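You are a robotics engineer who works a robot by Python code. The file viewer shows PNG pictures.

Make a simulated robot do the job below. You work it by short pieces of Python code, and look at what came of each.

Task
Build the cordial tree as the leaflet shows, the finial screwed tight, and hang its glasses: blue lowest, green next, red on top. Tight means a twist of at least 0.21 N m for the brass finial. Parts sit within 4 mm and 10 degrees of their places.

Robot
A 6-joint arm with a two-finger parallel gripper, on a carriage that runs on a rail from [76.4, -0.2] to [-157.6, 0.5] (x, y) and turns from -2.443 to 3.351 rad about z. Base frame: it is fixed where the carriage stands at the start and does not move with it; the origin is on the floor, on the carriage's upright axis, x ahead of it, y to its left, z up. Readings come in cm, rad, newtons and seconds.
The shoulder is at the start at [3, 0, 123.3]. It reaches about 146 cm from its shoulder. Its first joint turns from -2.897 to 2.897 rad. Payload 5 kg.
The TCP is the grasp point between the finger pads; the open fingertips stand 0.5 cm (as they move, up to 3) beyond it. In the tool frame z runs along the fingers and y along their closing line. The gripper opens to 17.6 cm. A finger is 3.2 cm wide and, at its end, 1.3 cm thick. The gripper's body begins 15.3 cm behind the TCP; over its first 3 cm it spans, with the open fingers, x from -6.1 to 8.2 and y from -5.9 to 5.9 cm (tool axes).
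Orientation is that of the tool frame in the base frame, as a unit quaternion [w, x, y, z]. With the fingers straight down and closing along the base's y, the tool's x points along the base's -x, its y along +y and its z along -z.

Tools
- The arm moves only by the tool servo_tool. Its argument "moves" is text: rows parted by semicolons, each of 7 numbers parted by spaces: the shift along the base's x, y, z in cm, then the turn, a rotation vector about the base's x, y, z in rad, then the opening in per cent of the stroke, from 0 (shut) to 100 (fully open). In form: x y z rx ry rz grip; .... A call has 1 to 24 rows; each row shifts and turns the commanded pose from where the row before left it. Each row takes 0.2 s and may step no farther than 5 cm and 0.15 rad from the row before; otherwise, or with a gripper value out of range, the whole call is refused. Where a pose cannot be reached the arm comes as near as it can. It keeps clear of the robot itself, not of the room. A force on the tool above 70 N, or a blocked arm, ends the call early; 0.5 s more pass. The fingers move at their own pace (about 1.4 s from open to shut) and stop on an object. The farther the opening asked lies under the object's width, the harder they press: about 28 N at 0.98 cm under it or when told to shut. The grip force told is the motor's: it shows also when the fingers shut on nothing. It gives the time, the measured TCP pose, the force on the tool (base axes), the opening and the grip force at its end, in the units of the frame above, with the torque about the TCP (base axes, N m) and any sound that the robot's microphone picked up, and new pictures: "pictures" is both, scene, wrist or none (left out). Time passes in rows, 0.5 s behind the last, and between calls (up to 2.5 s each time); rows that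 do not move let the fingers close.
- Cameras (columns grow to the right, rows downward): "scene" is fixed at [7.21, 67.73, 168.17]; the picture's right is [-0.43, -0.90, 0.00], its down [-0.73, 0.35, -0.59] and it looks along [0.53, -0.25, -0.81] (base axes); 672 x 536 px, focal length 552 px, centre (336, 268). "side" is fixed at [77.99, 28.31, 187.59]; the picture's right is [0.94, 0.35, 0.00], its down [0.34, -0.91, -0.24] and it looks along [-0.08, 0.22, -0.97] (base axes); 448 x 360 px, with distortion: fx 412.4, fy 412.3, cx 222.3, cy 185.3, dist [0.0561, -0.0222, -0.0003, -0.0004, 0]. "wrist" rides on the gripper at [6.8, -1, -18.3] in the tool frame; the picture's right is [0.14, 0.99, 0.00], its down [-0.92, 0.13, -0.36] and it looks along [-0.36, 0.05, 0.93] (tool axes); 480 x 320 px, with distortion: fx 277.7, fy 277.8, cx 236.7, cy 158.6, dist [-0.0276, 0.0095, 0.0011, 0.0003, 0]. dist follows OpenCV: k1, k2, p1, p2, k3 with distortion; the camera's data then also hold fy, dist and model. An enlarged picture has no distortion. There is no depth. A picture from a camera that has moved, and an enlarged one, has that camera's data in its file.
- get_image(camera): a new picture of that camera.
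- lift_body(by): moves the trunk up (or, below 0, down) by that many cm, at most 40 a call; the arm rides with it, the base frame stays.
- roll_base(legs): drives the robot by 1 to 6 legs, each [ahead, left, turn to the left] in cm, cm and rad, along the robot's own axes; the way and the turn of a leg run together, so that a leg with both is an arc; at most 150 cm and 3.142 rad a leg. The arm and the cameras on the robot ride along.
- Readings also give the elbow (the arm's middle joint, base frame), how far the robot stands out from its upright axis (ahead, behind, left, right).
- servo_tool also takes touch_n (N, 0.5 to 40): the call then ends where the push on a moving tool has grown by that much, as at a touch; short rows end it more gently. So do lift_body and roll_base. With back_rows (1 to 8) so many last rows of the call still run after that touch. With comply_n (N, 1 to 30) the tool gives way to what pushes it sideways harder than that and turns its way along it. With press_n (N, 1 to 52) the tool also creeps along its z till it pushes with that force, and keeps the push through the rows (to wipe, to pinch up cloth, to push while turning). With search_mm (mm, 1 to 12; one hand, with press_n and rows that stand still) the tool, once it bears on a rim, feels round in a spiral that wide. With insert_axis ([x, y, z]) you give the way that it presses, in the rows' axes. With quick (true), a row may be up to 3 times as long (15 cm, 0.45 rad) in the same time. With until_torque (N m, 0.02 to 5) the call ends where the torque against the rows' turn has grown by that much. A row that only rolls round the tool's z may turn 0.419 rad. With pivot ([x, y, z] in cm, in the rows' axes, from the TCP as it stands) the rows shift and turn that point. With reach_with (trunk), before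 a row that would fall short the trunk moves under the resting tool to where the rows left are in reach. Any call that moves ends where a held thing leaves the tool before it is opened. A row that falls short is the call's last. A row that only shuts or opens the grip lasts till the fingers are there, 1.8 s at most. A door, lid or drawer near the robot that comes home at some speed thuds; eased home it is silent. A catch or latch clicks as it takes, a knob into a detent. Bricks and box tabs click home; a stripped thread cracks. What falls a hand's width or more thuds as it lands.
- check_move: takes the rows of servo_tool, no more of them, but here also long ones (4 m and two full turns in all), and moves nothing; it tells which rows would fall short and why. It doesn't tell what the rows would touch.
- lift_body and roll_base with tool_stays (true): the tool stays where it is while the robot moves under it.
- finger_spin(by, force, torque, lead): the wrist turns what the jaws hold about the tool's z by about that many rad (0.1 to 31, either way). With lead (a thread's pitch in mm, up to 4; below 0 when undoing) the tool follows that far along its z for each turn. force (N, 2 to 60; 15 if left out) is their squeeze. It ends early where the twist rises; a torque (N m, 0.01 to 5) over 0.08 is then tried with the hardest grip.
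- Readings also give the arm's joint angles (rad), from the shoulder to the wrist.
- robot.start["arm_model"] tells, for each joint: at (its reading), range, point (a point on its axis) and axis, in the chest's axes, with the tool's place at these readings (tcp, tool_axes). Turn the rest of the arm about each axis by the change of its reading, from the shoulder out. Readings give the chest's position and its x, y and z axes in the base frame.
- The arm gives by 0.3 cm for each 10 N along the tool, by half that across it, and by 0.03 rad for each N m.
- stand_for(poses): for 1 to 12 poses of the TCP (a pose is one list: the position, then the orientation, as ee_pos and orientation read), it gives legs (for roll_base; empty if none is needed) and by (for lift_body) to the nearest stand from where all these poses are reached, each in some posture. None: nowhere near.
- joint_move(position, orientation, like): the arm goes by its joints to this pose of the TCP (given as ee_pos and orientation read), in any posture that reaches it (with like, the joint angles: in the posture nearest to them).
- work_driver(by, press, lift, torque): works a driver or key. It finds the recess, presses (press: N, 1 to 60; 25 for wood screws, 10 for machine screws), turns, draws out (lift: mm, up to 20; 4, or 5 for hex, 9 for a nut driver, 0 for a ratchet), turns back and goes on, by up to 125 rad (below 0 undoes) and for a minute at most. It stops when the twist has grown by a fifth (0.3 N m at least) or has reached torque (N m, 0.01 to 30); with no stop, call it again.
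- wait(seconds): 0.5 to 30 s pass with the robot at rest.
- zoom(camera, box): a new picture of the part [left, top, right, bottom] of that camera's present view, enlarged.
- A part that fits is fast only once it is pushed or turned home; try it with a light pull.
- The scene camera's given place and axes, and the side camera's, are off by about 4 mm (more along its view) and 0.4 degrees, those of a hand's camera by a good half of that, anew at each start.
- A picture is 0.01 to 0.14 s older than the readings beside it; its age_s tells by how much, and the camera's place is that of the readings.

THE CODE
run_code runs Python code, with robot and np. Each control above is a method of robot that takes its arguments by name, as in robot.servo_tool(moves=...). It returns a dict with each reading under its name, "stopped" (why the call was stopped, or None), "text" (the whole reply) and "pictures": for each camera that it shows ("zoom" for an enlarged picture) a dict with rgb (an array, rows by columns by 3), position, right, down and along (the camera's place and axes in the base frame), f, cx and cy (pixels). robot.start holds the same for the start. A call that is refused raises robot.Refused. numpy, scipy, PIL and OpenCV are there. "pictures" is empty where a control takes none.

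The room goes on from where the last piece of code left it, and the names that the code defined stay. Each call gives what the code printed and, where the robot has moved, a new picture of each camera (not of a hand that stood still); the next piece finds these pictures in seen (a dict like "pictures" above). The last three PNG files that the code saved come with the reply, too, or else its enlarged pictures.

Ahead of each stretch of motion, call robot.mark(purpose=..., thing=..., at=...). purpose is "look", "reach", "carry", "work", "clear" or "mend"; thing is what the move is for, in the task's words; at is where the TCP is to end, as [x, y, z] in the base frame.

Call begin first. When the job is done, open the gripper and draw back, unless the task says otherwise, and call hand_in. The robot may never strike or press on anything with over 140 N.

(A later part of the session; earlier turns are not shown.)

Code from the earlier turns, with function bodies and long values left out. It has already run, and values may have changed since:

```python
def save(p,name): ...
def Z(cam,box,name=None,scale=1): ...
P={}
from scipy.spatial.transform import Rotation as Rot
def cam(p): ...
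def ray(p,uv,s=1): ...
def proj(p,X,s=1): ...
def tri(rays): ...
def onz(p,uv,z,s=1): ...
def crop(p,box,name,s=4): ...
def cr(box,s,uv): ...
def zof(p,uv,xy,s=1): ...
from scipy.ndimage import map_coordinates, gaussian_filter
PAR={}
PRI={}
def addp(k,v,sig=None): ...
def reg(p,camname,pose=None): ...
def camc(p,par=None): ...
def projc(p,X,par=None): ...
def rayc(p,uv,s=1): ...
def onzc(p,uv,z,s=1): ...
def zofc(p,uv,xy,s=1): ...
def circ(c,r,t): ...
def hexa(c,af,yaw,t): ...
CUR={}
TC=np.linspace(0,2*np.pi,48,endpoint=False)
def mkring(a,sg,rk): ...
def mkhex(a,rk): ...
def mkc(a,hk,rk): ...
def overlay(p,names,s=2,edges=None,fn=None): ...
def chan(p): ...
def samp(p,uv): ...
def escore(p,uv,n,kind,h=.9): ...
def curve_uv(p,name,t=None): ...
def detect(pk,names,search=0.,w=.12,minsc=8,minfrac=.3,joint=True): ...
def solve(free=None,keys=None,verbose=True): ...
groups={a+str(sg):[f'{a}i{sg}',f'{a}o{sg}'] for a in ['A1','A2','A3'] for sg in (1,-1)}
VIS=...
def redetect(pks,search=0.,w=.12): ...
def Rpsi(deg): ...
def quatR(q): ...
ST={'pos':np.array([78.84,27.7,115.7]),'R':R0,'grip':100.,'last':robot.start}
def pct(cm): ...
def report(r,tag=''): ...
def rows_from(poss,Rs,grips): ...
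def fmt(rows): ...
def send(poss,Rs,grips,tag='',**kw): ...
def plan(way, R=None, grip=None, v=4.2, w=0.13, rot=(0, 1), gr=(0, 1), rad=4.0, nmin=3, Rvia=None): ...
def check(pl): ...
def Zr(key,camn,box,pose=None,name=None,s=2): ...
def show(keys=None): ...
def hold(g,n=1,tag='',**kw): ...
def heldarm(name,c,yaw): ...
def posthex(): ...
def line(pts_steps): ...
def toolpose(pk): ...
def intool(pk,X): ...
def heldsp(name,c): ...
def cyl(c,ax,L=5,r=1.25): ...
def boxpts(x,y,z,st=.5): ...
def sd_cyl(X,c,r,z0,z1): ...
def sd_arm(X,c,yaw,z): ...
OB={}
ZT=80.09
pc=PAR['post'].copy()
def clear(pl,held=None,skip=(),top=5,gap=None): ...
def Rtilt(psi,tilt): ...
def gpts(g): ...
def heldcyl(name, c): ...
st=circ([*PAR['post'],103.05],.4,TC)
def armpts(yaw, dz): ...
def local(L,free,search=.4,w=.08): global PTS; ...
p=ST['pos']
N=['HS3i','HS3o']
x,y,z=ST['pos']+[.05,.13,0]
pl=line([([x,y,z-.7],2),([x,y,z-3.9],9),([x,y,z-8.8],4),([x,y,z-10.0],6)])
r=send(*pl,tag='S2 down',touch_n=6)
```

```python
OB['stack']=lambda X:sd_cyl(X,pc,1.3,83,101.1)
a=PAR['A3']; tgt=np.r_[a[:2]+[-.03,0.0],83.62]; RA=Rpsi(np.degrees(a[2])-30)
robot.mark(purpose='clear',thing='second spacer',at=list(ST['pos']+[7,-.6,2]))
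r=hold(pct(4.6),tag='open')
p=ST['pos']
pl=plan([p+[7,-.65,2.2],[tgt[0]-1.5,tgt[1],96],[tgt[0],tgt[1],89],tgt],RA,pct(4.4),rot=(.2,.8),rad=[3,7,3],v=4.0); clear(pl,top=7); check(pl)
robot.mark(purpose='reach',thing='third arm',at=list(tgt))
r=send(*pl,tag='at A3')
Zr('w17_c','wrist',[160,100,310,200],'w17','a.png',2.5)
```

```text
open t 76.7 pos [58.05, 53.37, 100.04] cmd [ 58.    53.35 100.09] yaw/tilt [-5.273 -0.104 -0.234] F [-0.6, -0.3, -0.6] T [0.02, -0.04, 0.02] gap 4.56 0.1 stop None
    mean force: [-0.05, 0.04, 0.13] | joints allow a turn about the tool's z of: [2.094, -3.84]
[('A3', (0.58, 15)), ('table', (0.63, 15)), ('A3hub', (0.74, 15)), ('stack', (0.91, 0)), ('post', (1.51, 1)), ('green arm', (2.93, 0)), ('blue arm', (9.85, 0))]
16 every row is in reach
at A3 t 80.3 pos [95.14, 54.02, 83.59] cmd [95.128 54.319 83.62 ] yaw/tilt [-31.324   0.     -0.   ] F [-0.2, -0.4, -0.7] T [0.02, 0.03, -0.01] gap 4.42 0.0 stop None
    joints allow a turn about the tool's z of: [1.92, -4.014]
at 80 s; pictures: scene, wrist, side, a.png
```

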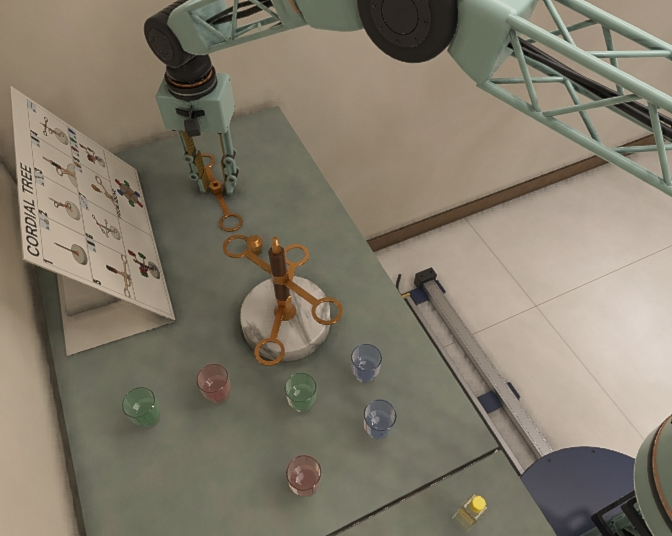

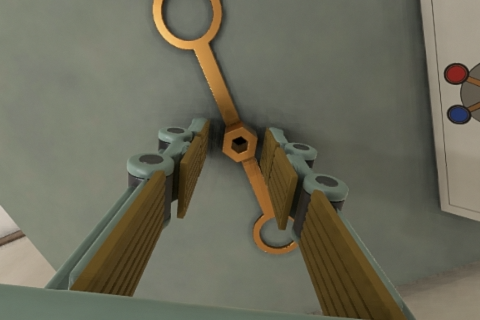

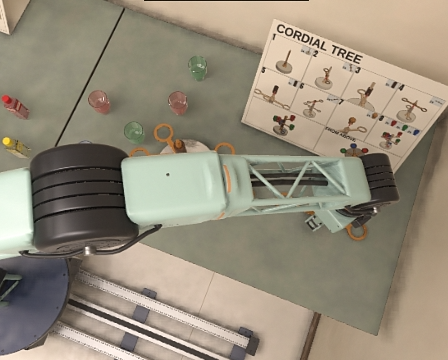

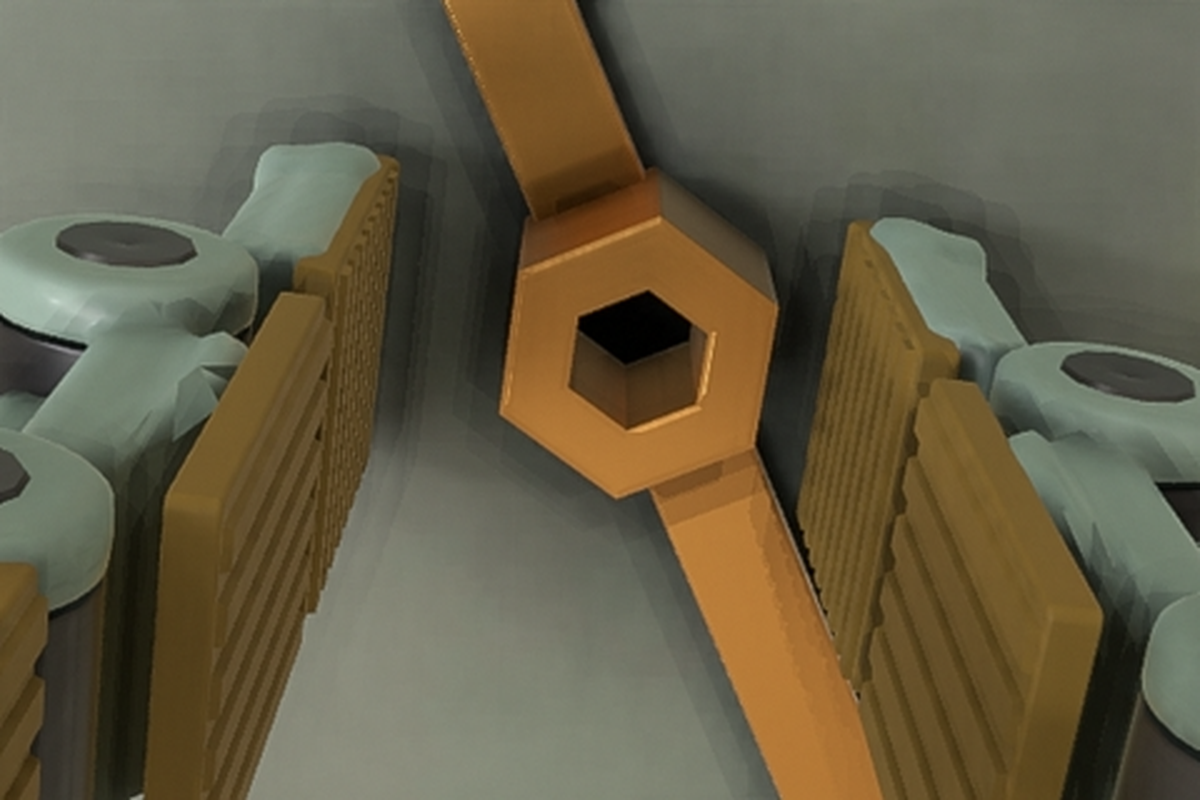

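```python
c=onzc(P['w17_c'],(639,361),ZT+1.96,2.5); e=intool('w17_c',c); print(c,e)
d=ST['R'].apply([e[0]-.0,e[1]+.03,0]); print(d)
q=ST['pos']+d*.85
r=send([q,q],[ST['R']]*2,[pct(3.6),0],tag='grip A3')
for k in ['A3','A3hub']: OB.pop(k)
p=ST['pos']
pl=plan([[p[0],p[1],92],[76,53.8,110.5],[58.0,53.3,109.2]],Rpsi(54.55),rot=(.12,.93),rad=[5,6],w=.145); clear(pl,armpts(30,3.5),gap=2.5); check(pl)
if 2.3<r['finger_gap']<2.7:
    robot.mark(purpose='carry',thing='third arm',at=[58.0,53.3,104.6])
    r=send(*pl,tag='A3 over post')
    Zr('w18_c','wrist',[180,90,300,170],'w18','a.png',2.5)
    Zr('s18_f','scene',[215,180,345,284],None,'b.png',2)
```

```text
[95.094 54.249 82.05 ] [0.164 0.294 1.692]
[0.03  0.362 0.   ]
grip A3 t 81.0 pos [95.18, 54.39, 83.73] cmd [95.153 54.627 83.62 ] yaw/tilt [-31.324   0.     -0.   ] F [-0.8, -0.7, 2.0] T [-0.06, 0.0, -0.01] gap 2.52 27.6 stop None
    joints allow a turn about the tool's z of: [1.92, -4.014]
[('table', (0.31, 0)), ('post', (1.25, 18)), ('stack', (4.6, 18)), ('F', (5.5, 2)), ('green arm', (7.93, 7))]
19 every row is in reach
A3 over post t 85.1 pos [58.04, 53.23, 109.3] cmd [ 58.   53.3 109.2] yaw/tilt [54.412 -0.358  0.055] F [0.5, -1.0, -1.5] T [-0.01, -0.04, -0.01] gap 2.52 27.4 stop None
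    joints allow a turn about the tool's z of: [3.142, -2.793]
at 85 s; pictures: scene, wrist, side, a.png, b.png
```

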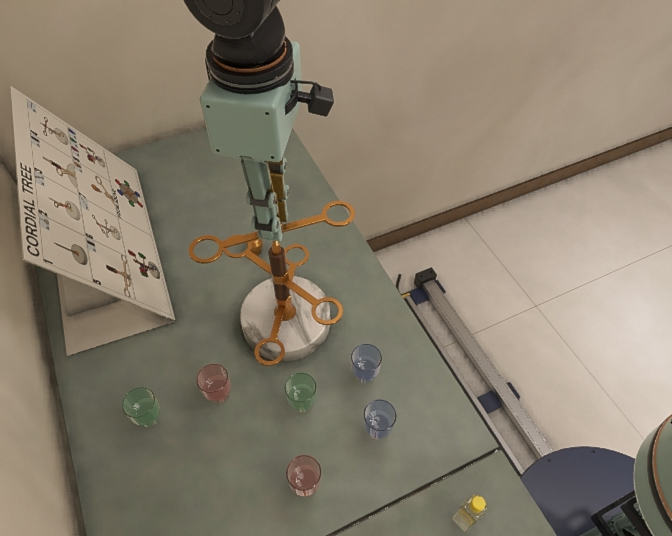

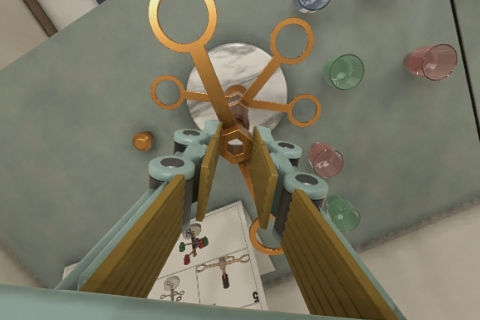

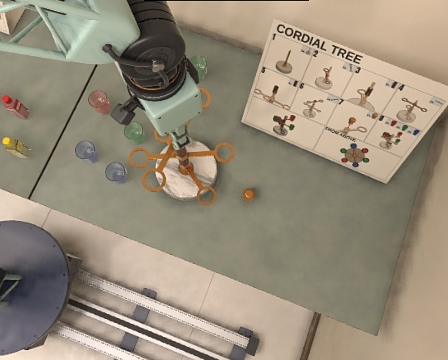

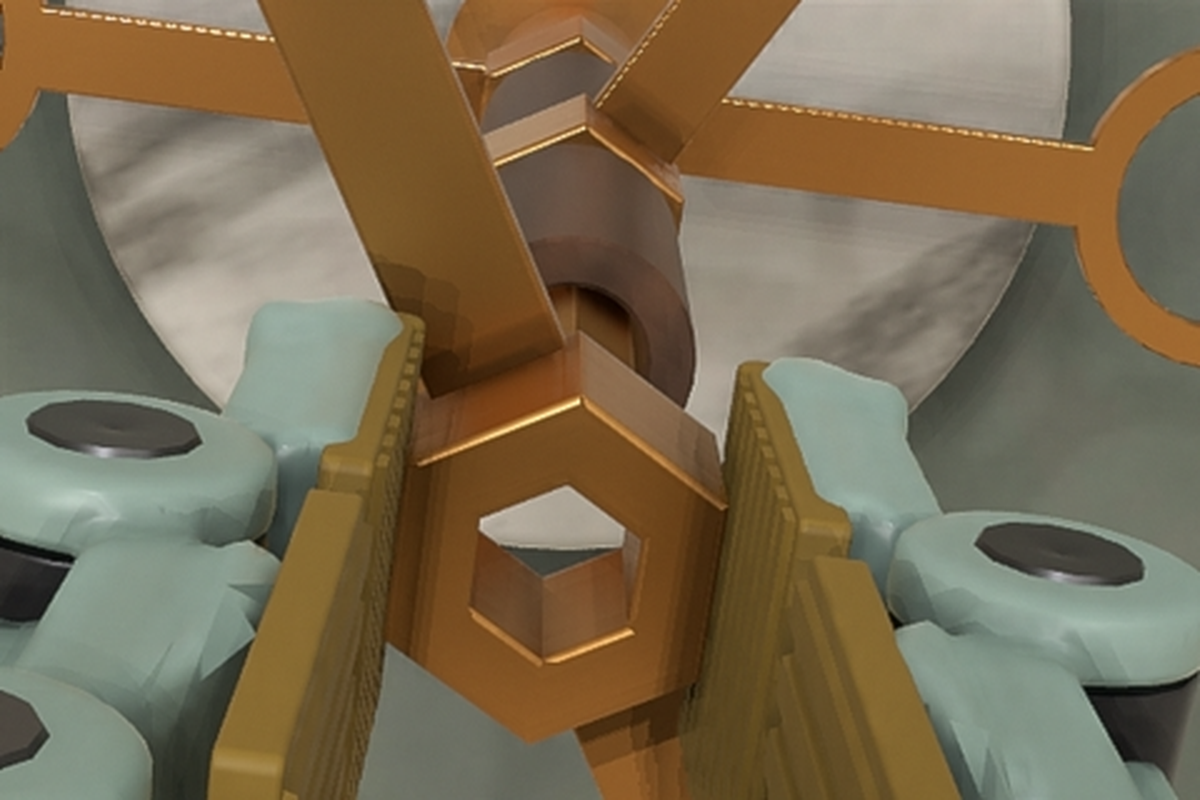

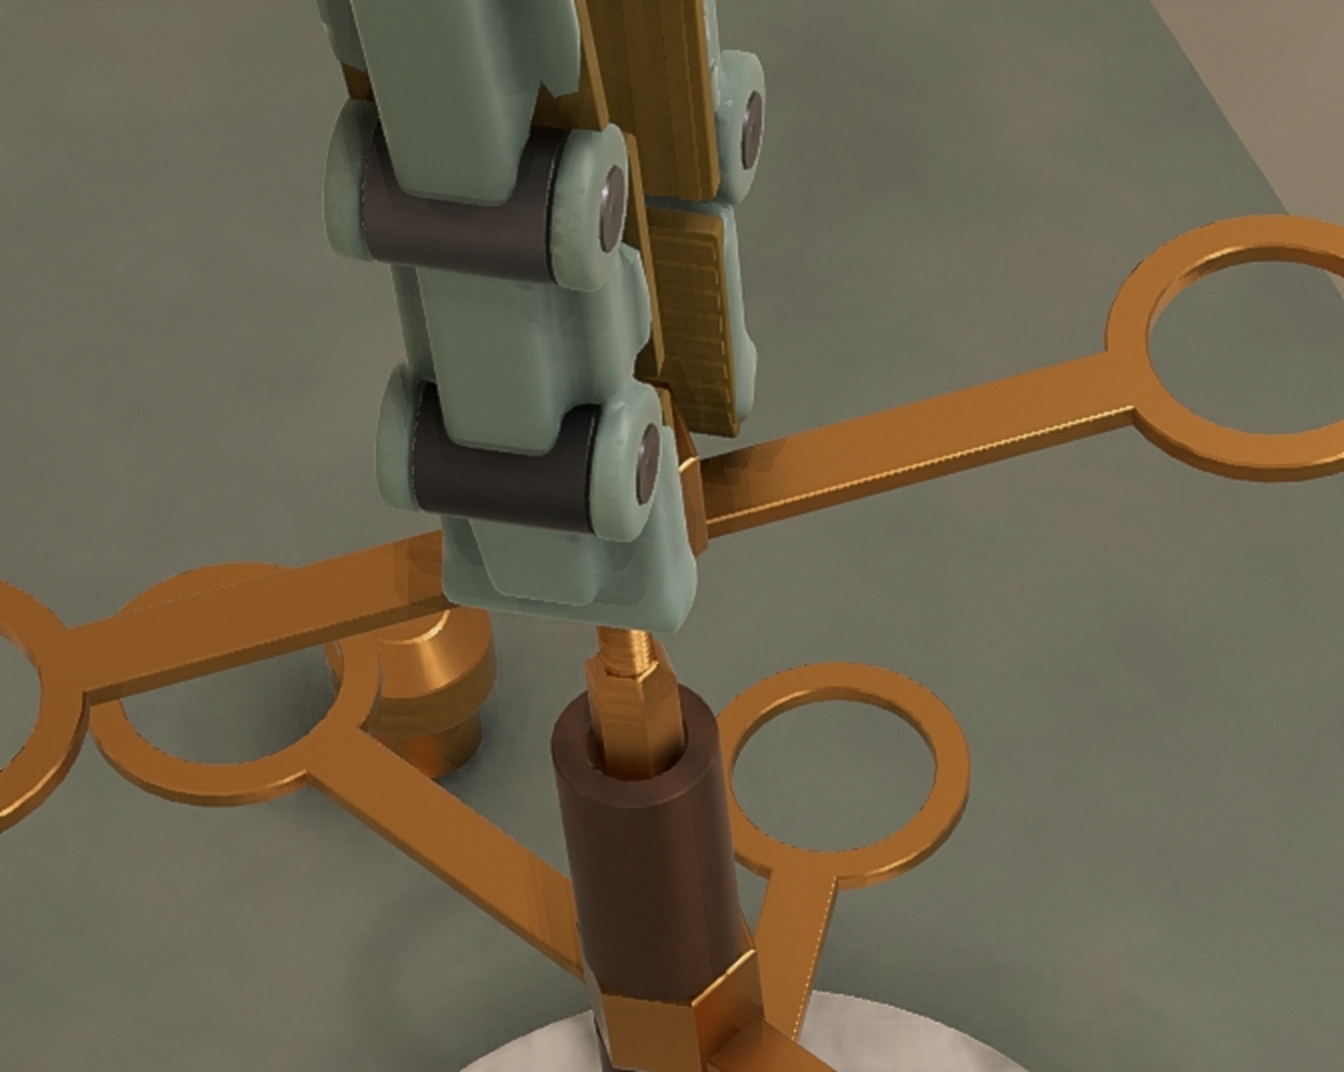

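```python
heldarm('H3',[58.05,53.23,105.75],np.radians(84.5))
Zr('w18_r','wrist',[130,0,250,80],'w18'); Zr('w18_q','wrist',[235,10,405,135],'w18'); Zr('w18_b','wrist',[110,65,245,160],'w18')
Zr('s18_r','scene',[280,175,392,264]); Zr('s18_q','scene',[160,205,272,294]); Zr('d18_r','side',[120,145,194.6,204.6])
VIS.update({'w18_c':['H3h'],'w18_r':['H3-1'],'w18_q':['B2-1','G1-1','g_mid'],'w18_b':['F','B21'],'s18_r':['H3-1'],'s18_q':['H31'],'d18_r':['H3-1']})
local([k for k in VIS if '18_' in k],['H3','H3t','pp_w18','pr_w18'])
show(['post','H3','H3t','pp_w18','pr_w18']); print(np.degrees(PAR['H3'][3]),intool('w18_c',PAR['H3'][:3]),toolpose('w18_c')[0])
overlay(P['w18_c'],groups['H3h']+groups['G1h'],2.5,fn='a.png')
```

```text
w18_c H3h [-0.18  0.2 ]; w18_r H3-1 [-0.14  0.16]; w18_q B2-1 [-0.05   0.067]; w18_q G1-1 [-0.046  0.176]; w18_q g_mid [-0.061  0.108]; w18_b F [-0.101  0.049]; w18_b B21 [-0.099  0.158]; s18_r H3-1 [-0.002 -0.027]; s18_q H31 [-0.045 -0.093]; d18_r H3-1 [0.107 0.039]; rms 0.7734172006315493 759
rms 0.747221801017023 767
post [58.055 53.238] [0.064 0.089]
H3 [ 58.195  53.212 105.667   1.469] [0.016 0.005 0.019 0.002]
H3t [-0.001 -0.004] [0.002 0.003]
pp_w18 [-0.098 -0.157 -0.077] [0.017 0.018 0.015]
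pr_w18 [0.14  0.012 0.097] [0. 0. 0.]
84.17767047784656 [-0.069 -0.026  3.722] [ 58.114  53.166 109.389]
at 85 s; pictures: a.png
```

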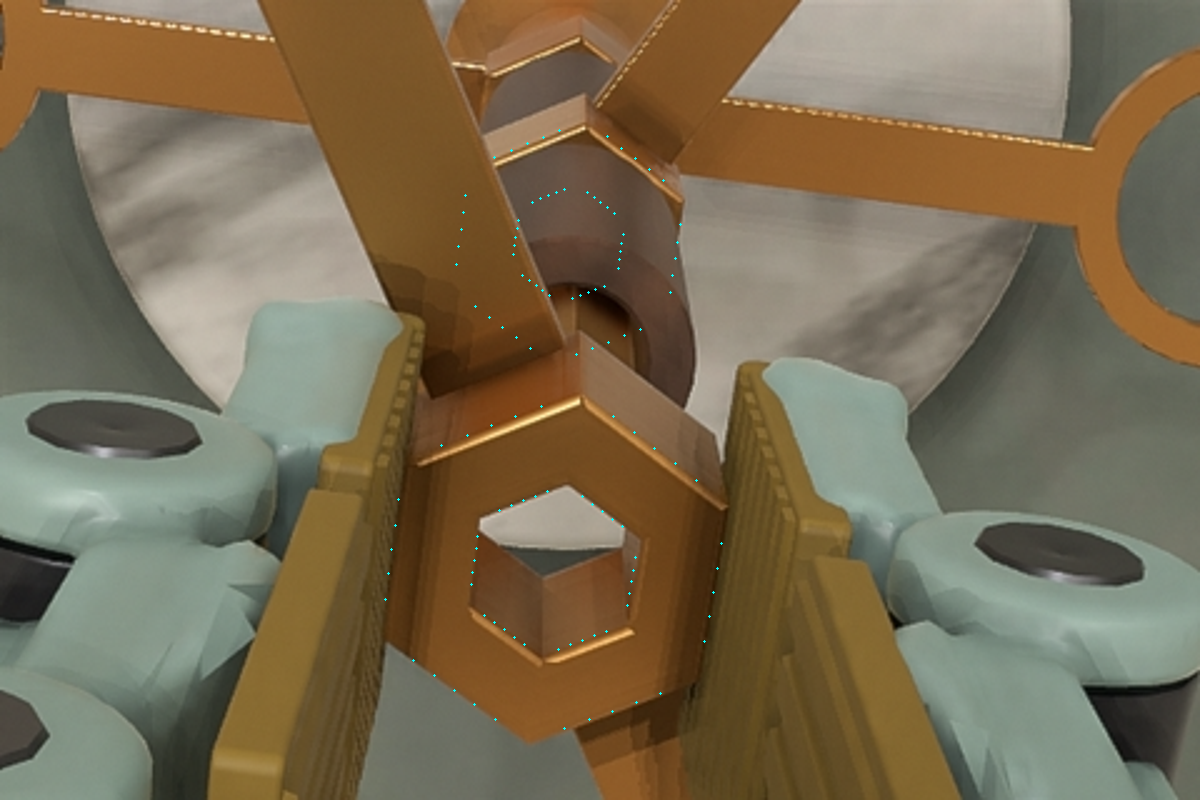

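```python
x,y,z=ST['pos']+[-.13,.03,0]
ST['R']=ST['R']
pl=line([([x,y,z-.8],2),([x,y,z-4.0],9),([x,y,z-5.2],6)])
r=send(*pl,tag='A3 down',touch_n=8)
ST['pos'][:2]=[x,y]; print('expected reading',109.3-(105.67-101.05))
Zr('w19_c','wrist',[180,90,300,170],'w19','a.png',2.5)
Zr('s19_f','scene',[215,195,345,299],None,'b.png',2)
```

```text
A3 down t 89.0 pos [58.07, 53.29, 104.66] cmd [ 58.07  53.29 104.66] yaw/tilt [54.412 -0.204  0.105] F [0.6, -0.2, 0.9] T [-0.02, -0.03, 0.03] gap 2.52 27.0 stop stopped in row 17: the force on the tool changed by as much as was asked; the commanded pose now lies on the row's line, as far along as the tool got
    joints allow a turn about the tool's z of: [3.142, -2.793] | stopped in row 17: the force on the tool changed by as much as was asked; the commanded pose now lies on the row's line, as far along as the tool got
expected reading 104.67999999999999
at 89 s; pictures: scene, wrist, side, a.png, b.png
```

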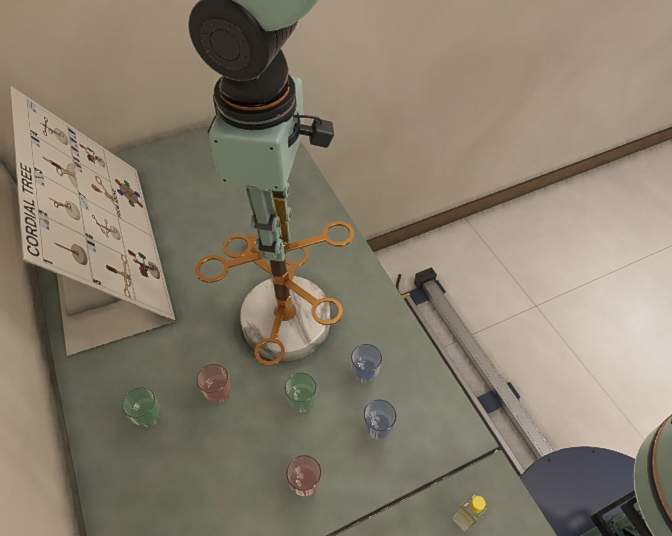

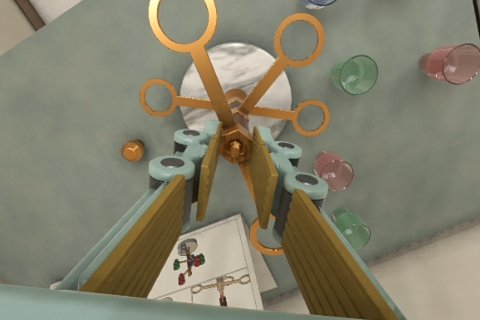

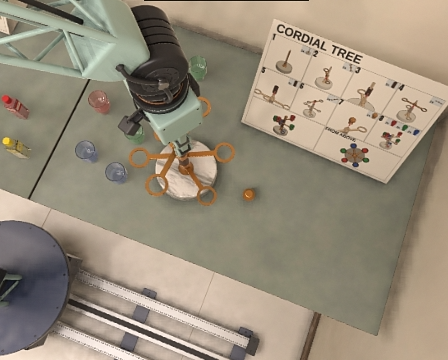

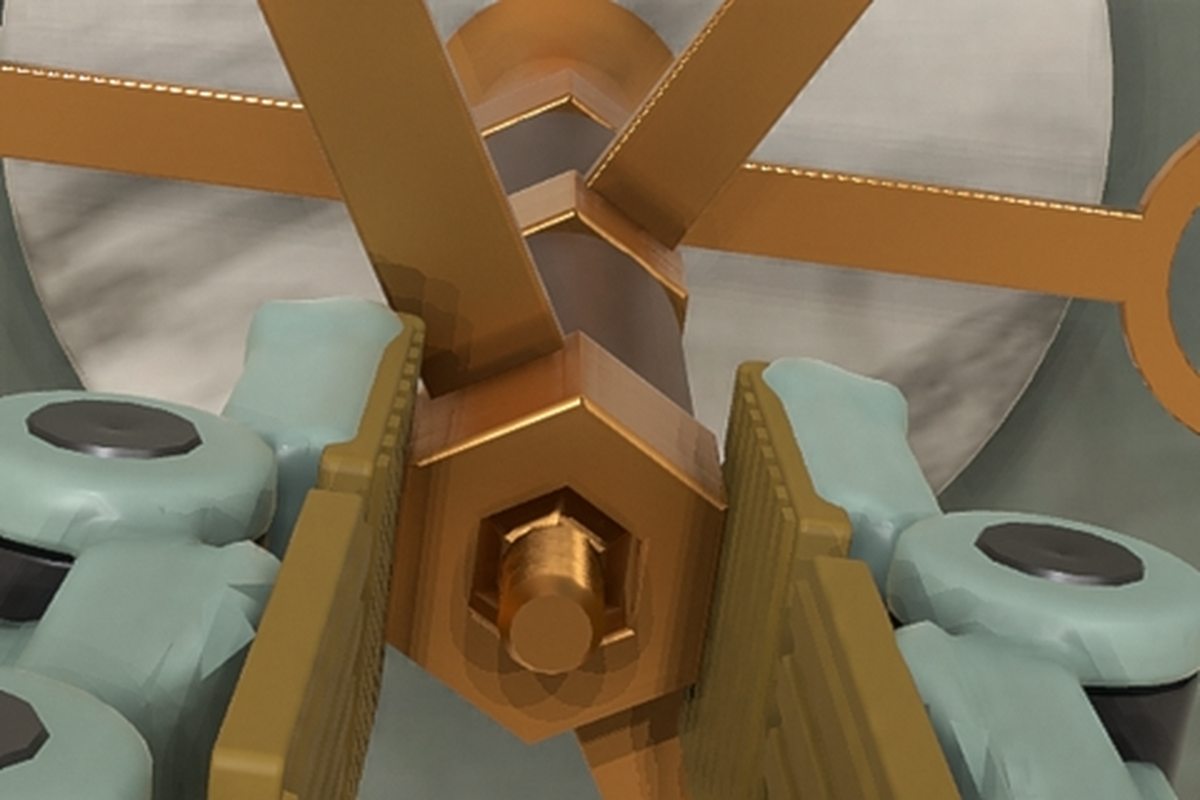

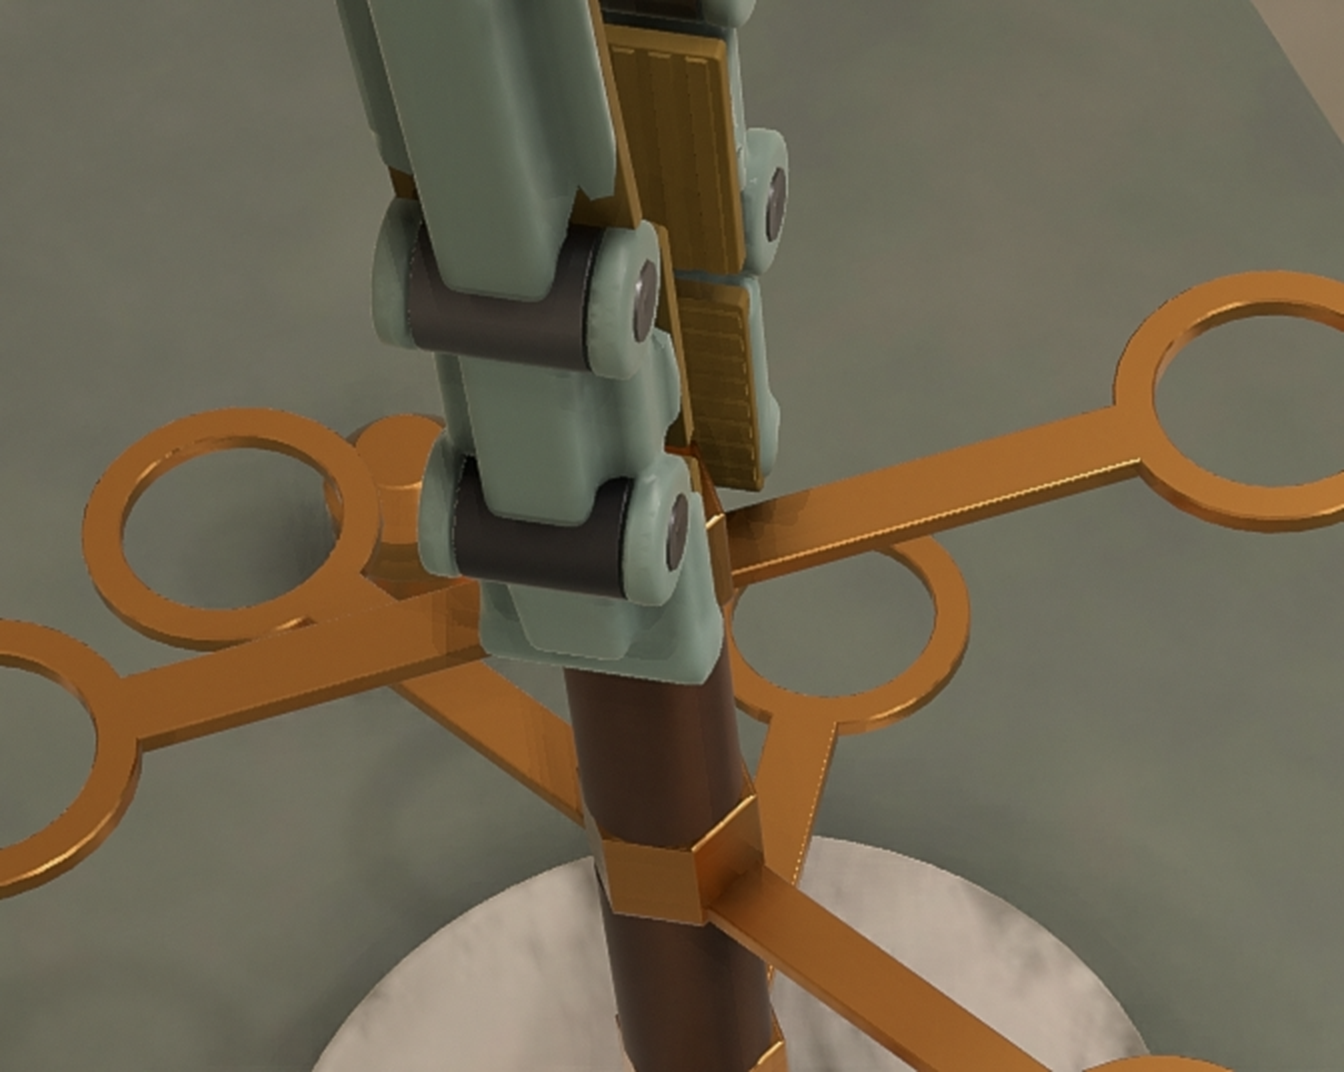

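```python
F=PAR['F']; p=P['sc_fin']
def rings(c,spec): return [circ([c[0],c[1],c[2]+h],r,TC) for h,r in spec]
o,_=camc(p); u=(o[:2]-F)/np.linalg.norm(o[:2]-F)
dist=np.dot(np.r_[F,83]-o,p['along']); print('R band',(415-219)/4/p['f']*dist,'R stem',(403-270)/4/p['f']*np.dot(np.r_[F,80.5]-o,p['along']))
for uv,rr in [((322,574),1.62),((324,591),1.62),((328,617),1.62),((337,668),1.12)]: print(uv,zofc(p,uv,F+u*rr,2)-ZT)
im=overlay(p,rings(np.r_[F,ZT],[(0,1.12),(2.0,1.62),(3.1,1.62),(3.96,.92)]),4).crop((380,780,900,1400)); im.save('a.png')
# thread pitch along the stud in the close wrist picture
p=P['w6_p']; o,_=camc(p); v=(o[:2]-PAR['post']); v/=np.linalg.norm(v)
zs=np.linspace(103.1,104.15,160); prof=0
for ang in np.radians(np.linspace(-45,45,13)):
    vv=Rot.from_euler('z',ang).apply([*v,0])[:2]
    uv=projc(p,np.c_[np.tile(PAR['post']+.4*vv,(len(zs),1)),zs]); a=np.asarray(p['rgb']).astype(float).sum(-1)
    s=map_coordinates(a,[uv[:,1],uv[:,0]],order=1); s=s-gaussian_filter(s,12); prof=prof+np.abs(np.fft.rfft(s*np.hanning(len(s)),4096))
fr=np.fft.rfftfreq(4096,zs[1]-zs[0]); m=fr>4; print('pitch cm',1/fr[m][prof[m].argmax()])
crop(p,(320,20,450,130),'b.png',7)
```

```text
R band 1.6067190468053008 R stem 1.1105454584302241
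(322, 574) 3.21479141023255
(324, 591) 2.7736595603536074
(328, 617) 2.088880884435099
(337, 668) 0.08272273354940296
pitch cm 0.12465003043201793
at 89 s; pictures: a.png, b.png
```

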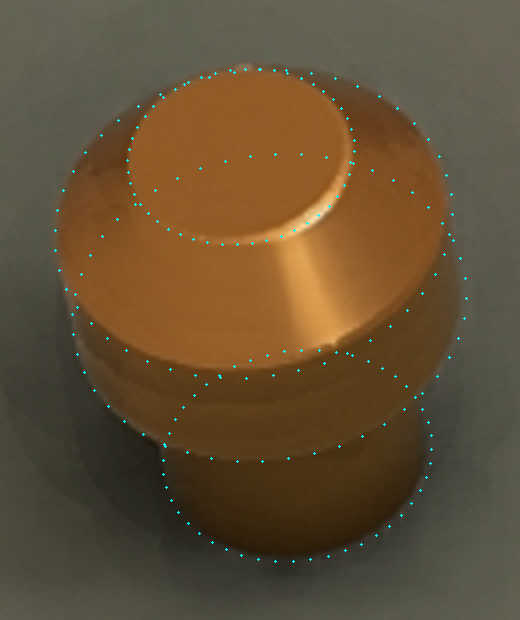

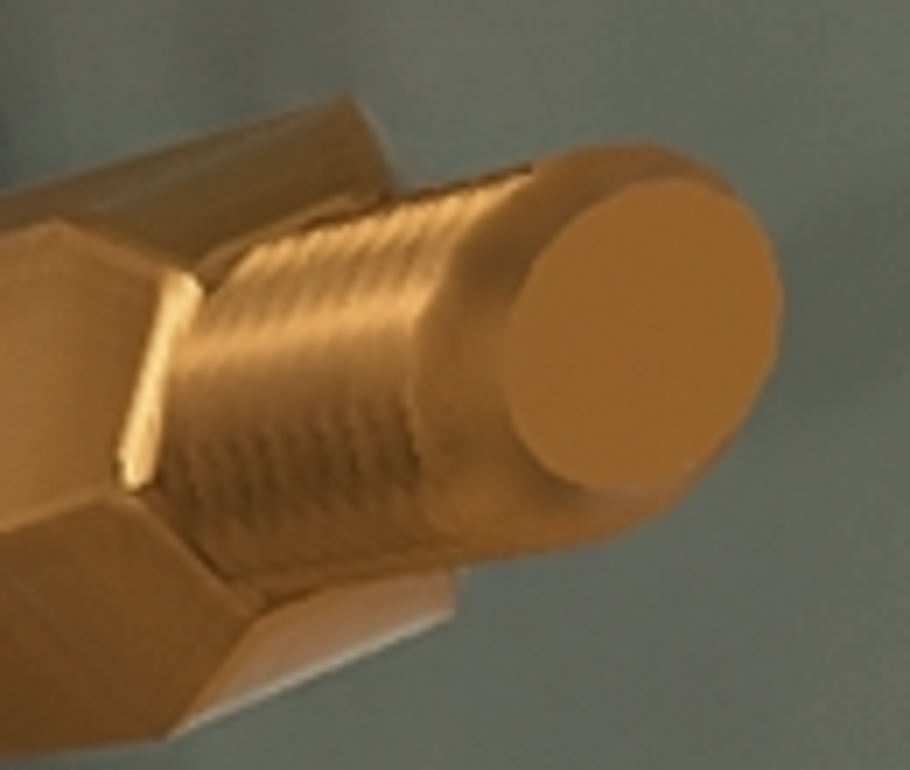

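```python
OB['stack']=lambda X:sd_cyl(X,pc,1.3,83,103.05)
OB['red arm']=lambda X:sd_arm(X,pc,np.radians(84.5),101.05)
Fo=OB.pop('F')
tgt=np.r_[PAR['F']+[-.08,.05],84.05]
robot.mark(purpose='clear',thing='third arm',at=list(ST['pos']+[0,0,4.5]))
r=hold(pct(4.8),tag='open')
p=ST['pos']
pl=plan([p+[0,0,5.2],[tgt[0]-3,tgt[1],108],[tgt[0],tgt[1],97],tgt],Rpsi(110),pct(5.2),rot=(.1,.8),rad=[3,7,4],v=4.0); clear(pl,top=7); check(pl)
robot.mark(purpose='reach',thing='brass finial',at=list(tgt))
r=send(*pl,tag='at F')
Zr('w20_c','wrist',[160,100,310,200],'w20','a.png',2.5)
Zr('s20_f','scene',[200,195,312,284],None,'b.png',2)
```

```text
open t 89.8 pos [58.06, 53.28, 104.65] cmd [ 57.87  53.33 104.66] yaw/tilt [54.412 -0.204  0.105] F [-0.4, -0.4, 0.8] T [0.01, -0.01, 0.01] gap 4.77 0.0 stop None
    mean force: [0.23, -0.04, 0.39] | joints allow a turn about the tool's z of: [3.142, -2.793]
[('red arm', (0.86, 0)), ('stack', (0.96, 0)), ('table', (1.06, 16)), ('post', (1.56, 0)), ('green arm', (3.08, 12)), ('blue arm', (3.14, 16)), ('marble', (4.22, 16))]
17 every row is in reach
at F t 93.6 pos [75.73, 52.27, 84.11] cmd [75.736 52.52  84.05 ] yaw/tilt [110.204  -0.094  -0.066] F [0.0, -1.0, 0.2] T [0.02, -0.01, -0.02] gap 5.07 0.1 stop None
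    joints allow a turn about the tool's z of: [4.189, -1.571]
at 94 s; pictures: scene, wrist, side, a.png, b.png
```

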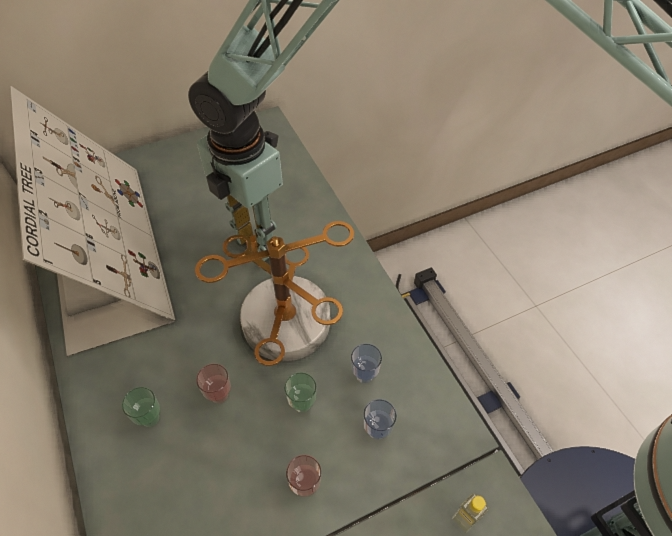

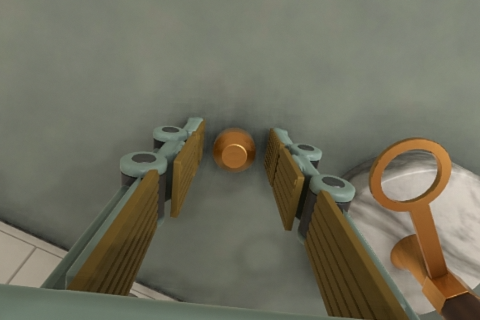

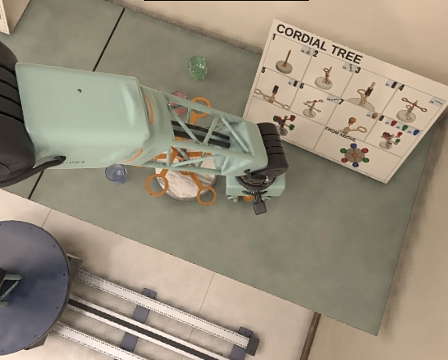

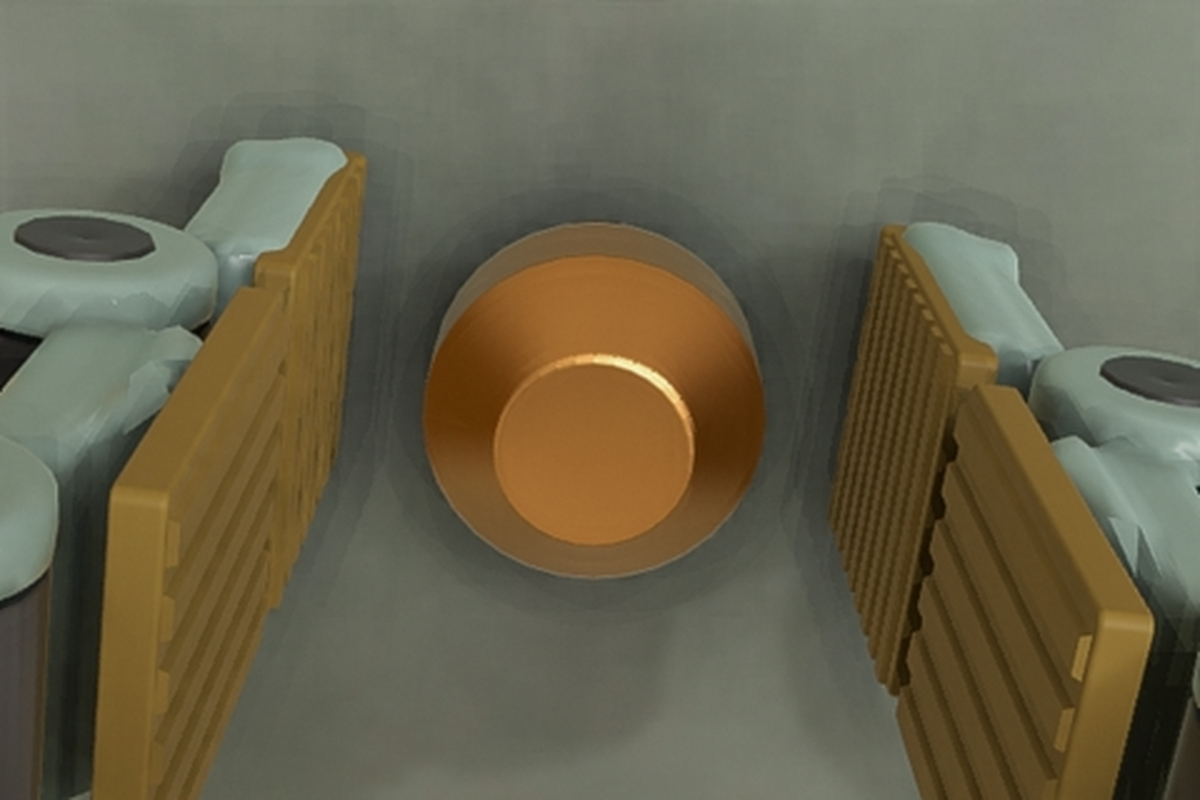

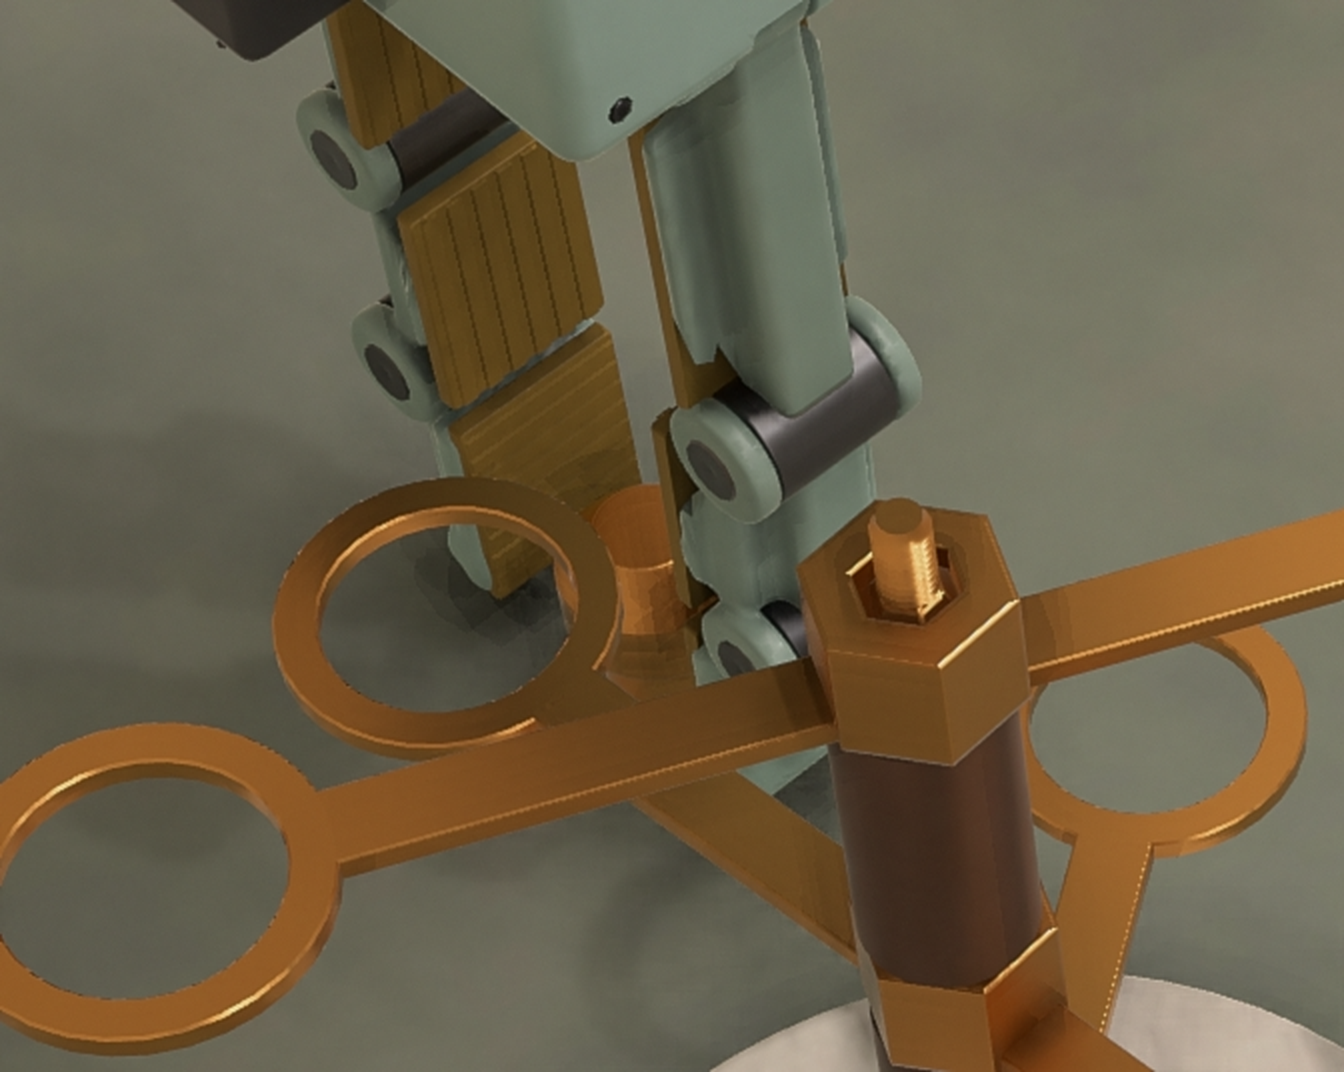

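```python
def toolray(pk,uv,s,zt):
    o,d=rayc(P[pk],uv,s); t,Rt=toolpose(pk); o=(o-t)@Rt; d=d@Rt; return o+d*(zt-o[2])/d[2]
for pk,uvs in [('w20_c',[(367,158),(883,228),(830,520)]),('w1_c',[(376,198),(797,257),(752,497)]),('w17_c',[(400,160),(851,222),(799,510)])]:
    print([toolray(pk,uv,2.5,2.9) for uv in uvs])
def heldfin(name,c):
    addp(name,c); addp(name+'t',[0,0],.01)
    T=lambda q,X: Rot.from_rotvec([*q[name+'t'],0]).apply(X)+q[name]
    CUR[name+'top']=(lambda q,t:T(q,circ([0,0,q['fh'][0]],q['fr'][0],t)),TC,'any')
    CUR[name+'band']=(lambda q,t:T(q,circ([0,0,q['fbh'][0]],q['fbr'][0],t)),TC,'any')
    CUR[name+'bot']=(lambda q,t:T(q,circ([0,0,0.03],1.1,t)),np.radians(165+np.linspace(-70,70,24)),'any')
    groups[name]=[name+'top',name+'band']; groups[name+'b']=[name+'bot']
addp('fbh',3.2,.1); addp('fbr',1.6,.05)
heldfin('HF',[*PAR['F'],ZT]); PRI['HF']=(PAR['HF'].copy(),np.array([.02,.02,.02]))
Zr('w20_r','wrist',[340,125,480,235],'w20')
VIS.update({'w20_c':['HF'],'w20_r':['B21']})
local(['w20_c','w20_r'],['HF','fbh','fbr','pp_w20','pr_w20'])
show(['HF','fbh','fbr','pp_w20','pr_w20']); print(intool('w20_c',PAR['HF']+[0,0,2.6]),toolpose('w20_c')[0])
overlay(P['w20_c'],groups['HF'],2.5,fn='a.png')
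```

```text
[array([ 1.494, -2.584,  2.9  ]), array([1.483, 2.588, 2.9  ]), array([-1.7  ,  2.604,  2.9  ])]
[array([ 1.505, -2.546,  2.9  ]), array([1.471, 2.525, 2.9  ]), array([-1.671,  2.52 ,  2.9  ])]
[array([ 1.518, -2.26 ,  2.9  ]), array([1.5  , 2.261, 2.9  ]), array([-1.631,  2.263,  2.9  ])]
w20_c HF [-0.065  0.114]; w20_r B21 [-0.148  0.124]; rms 0.7905835897237474 199
rms 0.7095248317628127 202
HF [75.807 52.462 80.086] [0.015 0.015 0.019]
fbh [3.213] [0.031]
fbr [1.596] [0.007]
pp_w20 [ 0.018 -0.133  0.06 ] [0.025 0.026 0.026]
pr_w20 [-0.079  0.023  0.098] [0.001 0.001 0.001]
[-0.19  -0.095  1.41 ] [75.783 52.251 84.096]
at 94 s; pictures: a.png
```

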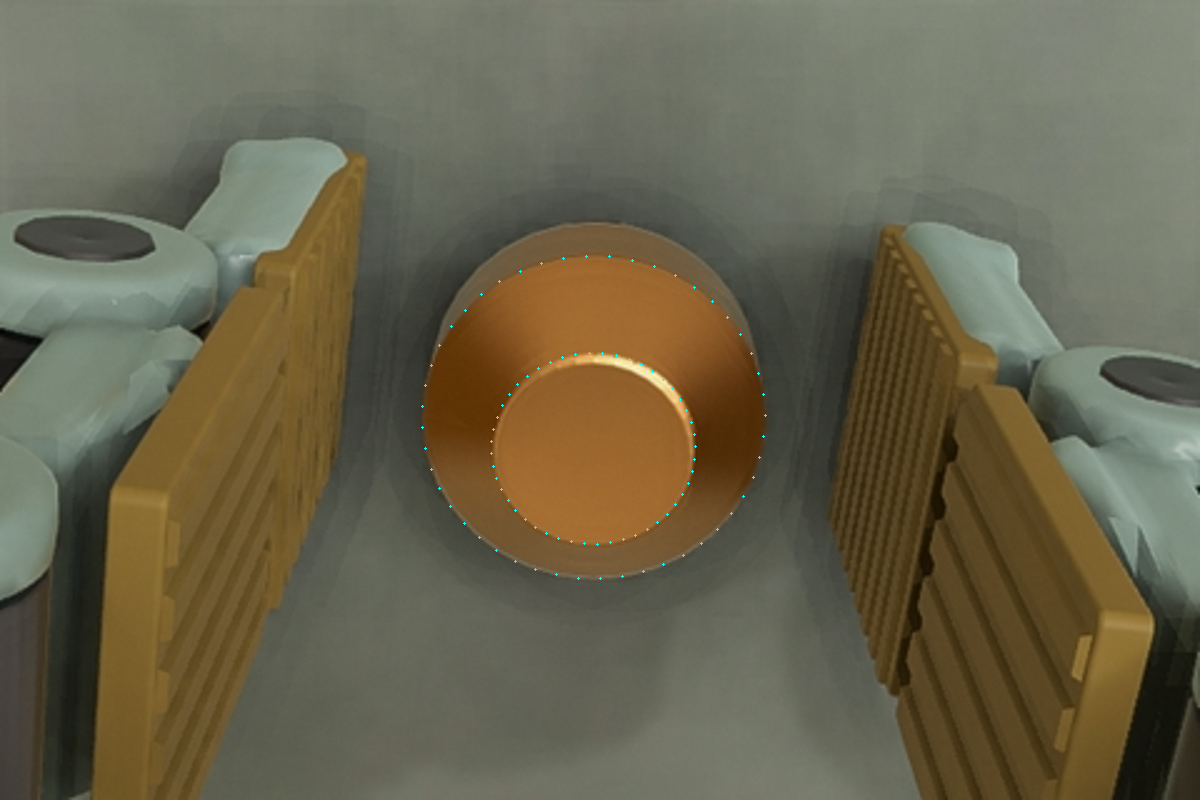

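```python
d=ST['R'].apply([-.14,-.08,0]); q=ST['pos']+d
r=send([q,q],[ST['R']]*2,[pct(4.3),pct(2.5)],tag='grip F')
p=ST['pos']
pl=plan([[p[0],p[1],100],[67,52.9,111],[57.95,53.4,109.4]],Rpsi(170),rot=(.25,.97),rad=[6,5],v=3.8); clear(pl,cyl(np.array([0,0,2.]),[0,0,1],4,1.6),gap=3.2); check(pl)
if 2.9<r['finger_gap']<3.4:
    robot.mark(purpose='carry',thing='brass finial',at=[57.95,53.4,108])
    r=send(*pl,tag='F over post')
    Zr('w21_c','wrist',[175,100,295,180],'w21','a.png',2.5)
    Zr('s21_f','scene',[220,180,332,269],None,'b.png',2)
    Zr('d21_f','side',[145,110,219.6,169.6],None,'c.png',2.5)
```

```text
grip F t 94.4 pos [75.96, 52.62, 84.15] cmd [75.763 52.679 84.05 ] yaw/tilt [110.204  -0.094  -0.066] F [-0.5, 0.2, -0.8] T [-0.05, -0.01, -0.04] gap 3.17 15.2 stop None
    joints allow a turn about the tool's z of: [4.189, -1.571]
[('table', (0.19, 0)), ('post', (1.14, 15)), ('stack', (2.35, 16)), ('green arm', (3.39, 4)), ('red arm', (4.05, 16))]
17 every row is in reach
F over post t 98.2 pos [58.0, 53.43, 109.36] cmd [ 57.95  53.4  109.4 ] yaw/tilt [170.13   -0.02    0.228] F [-0.6, 0.9, -1.6] T [0.02, 0.0, 0.0] gap 3.17 15.5 stop None
    joints allow a turn about the tool's z of: [5.236, -0.698]
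at 98 s; pictures: scene, wrist, side, a.png, b.png, c.png
```

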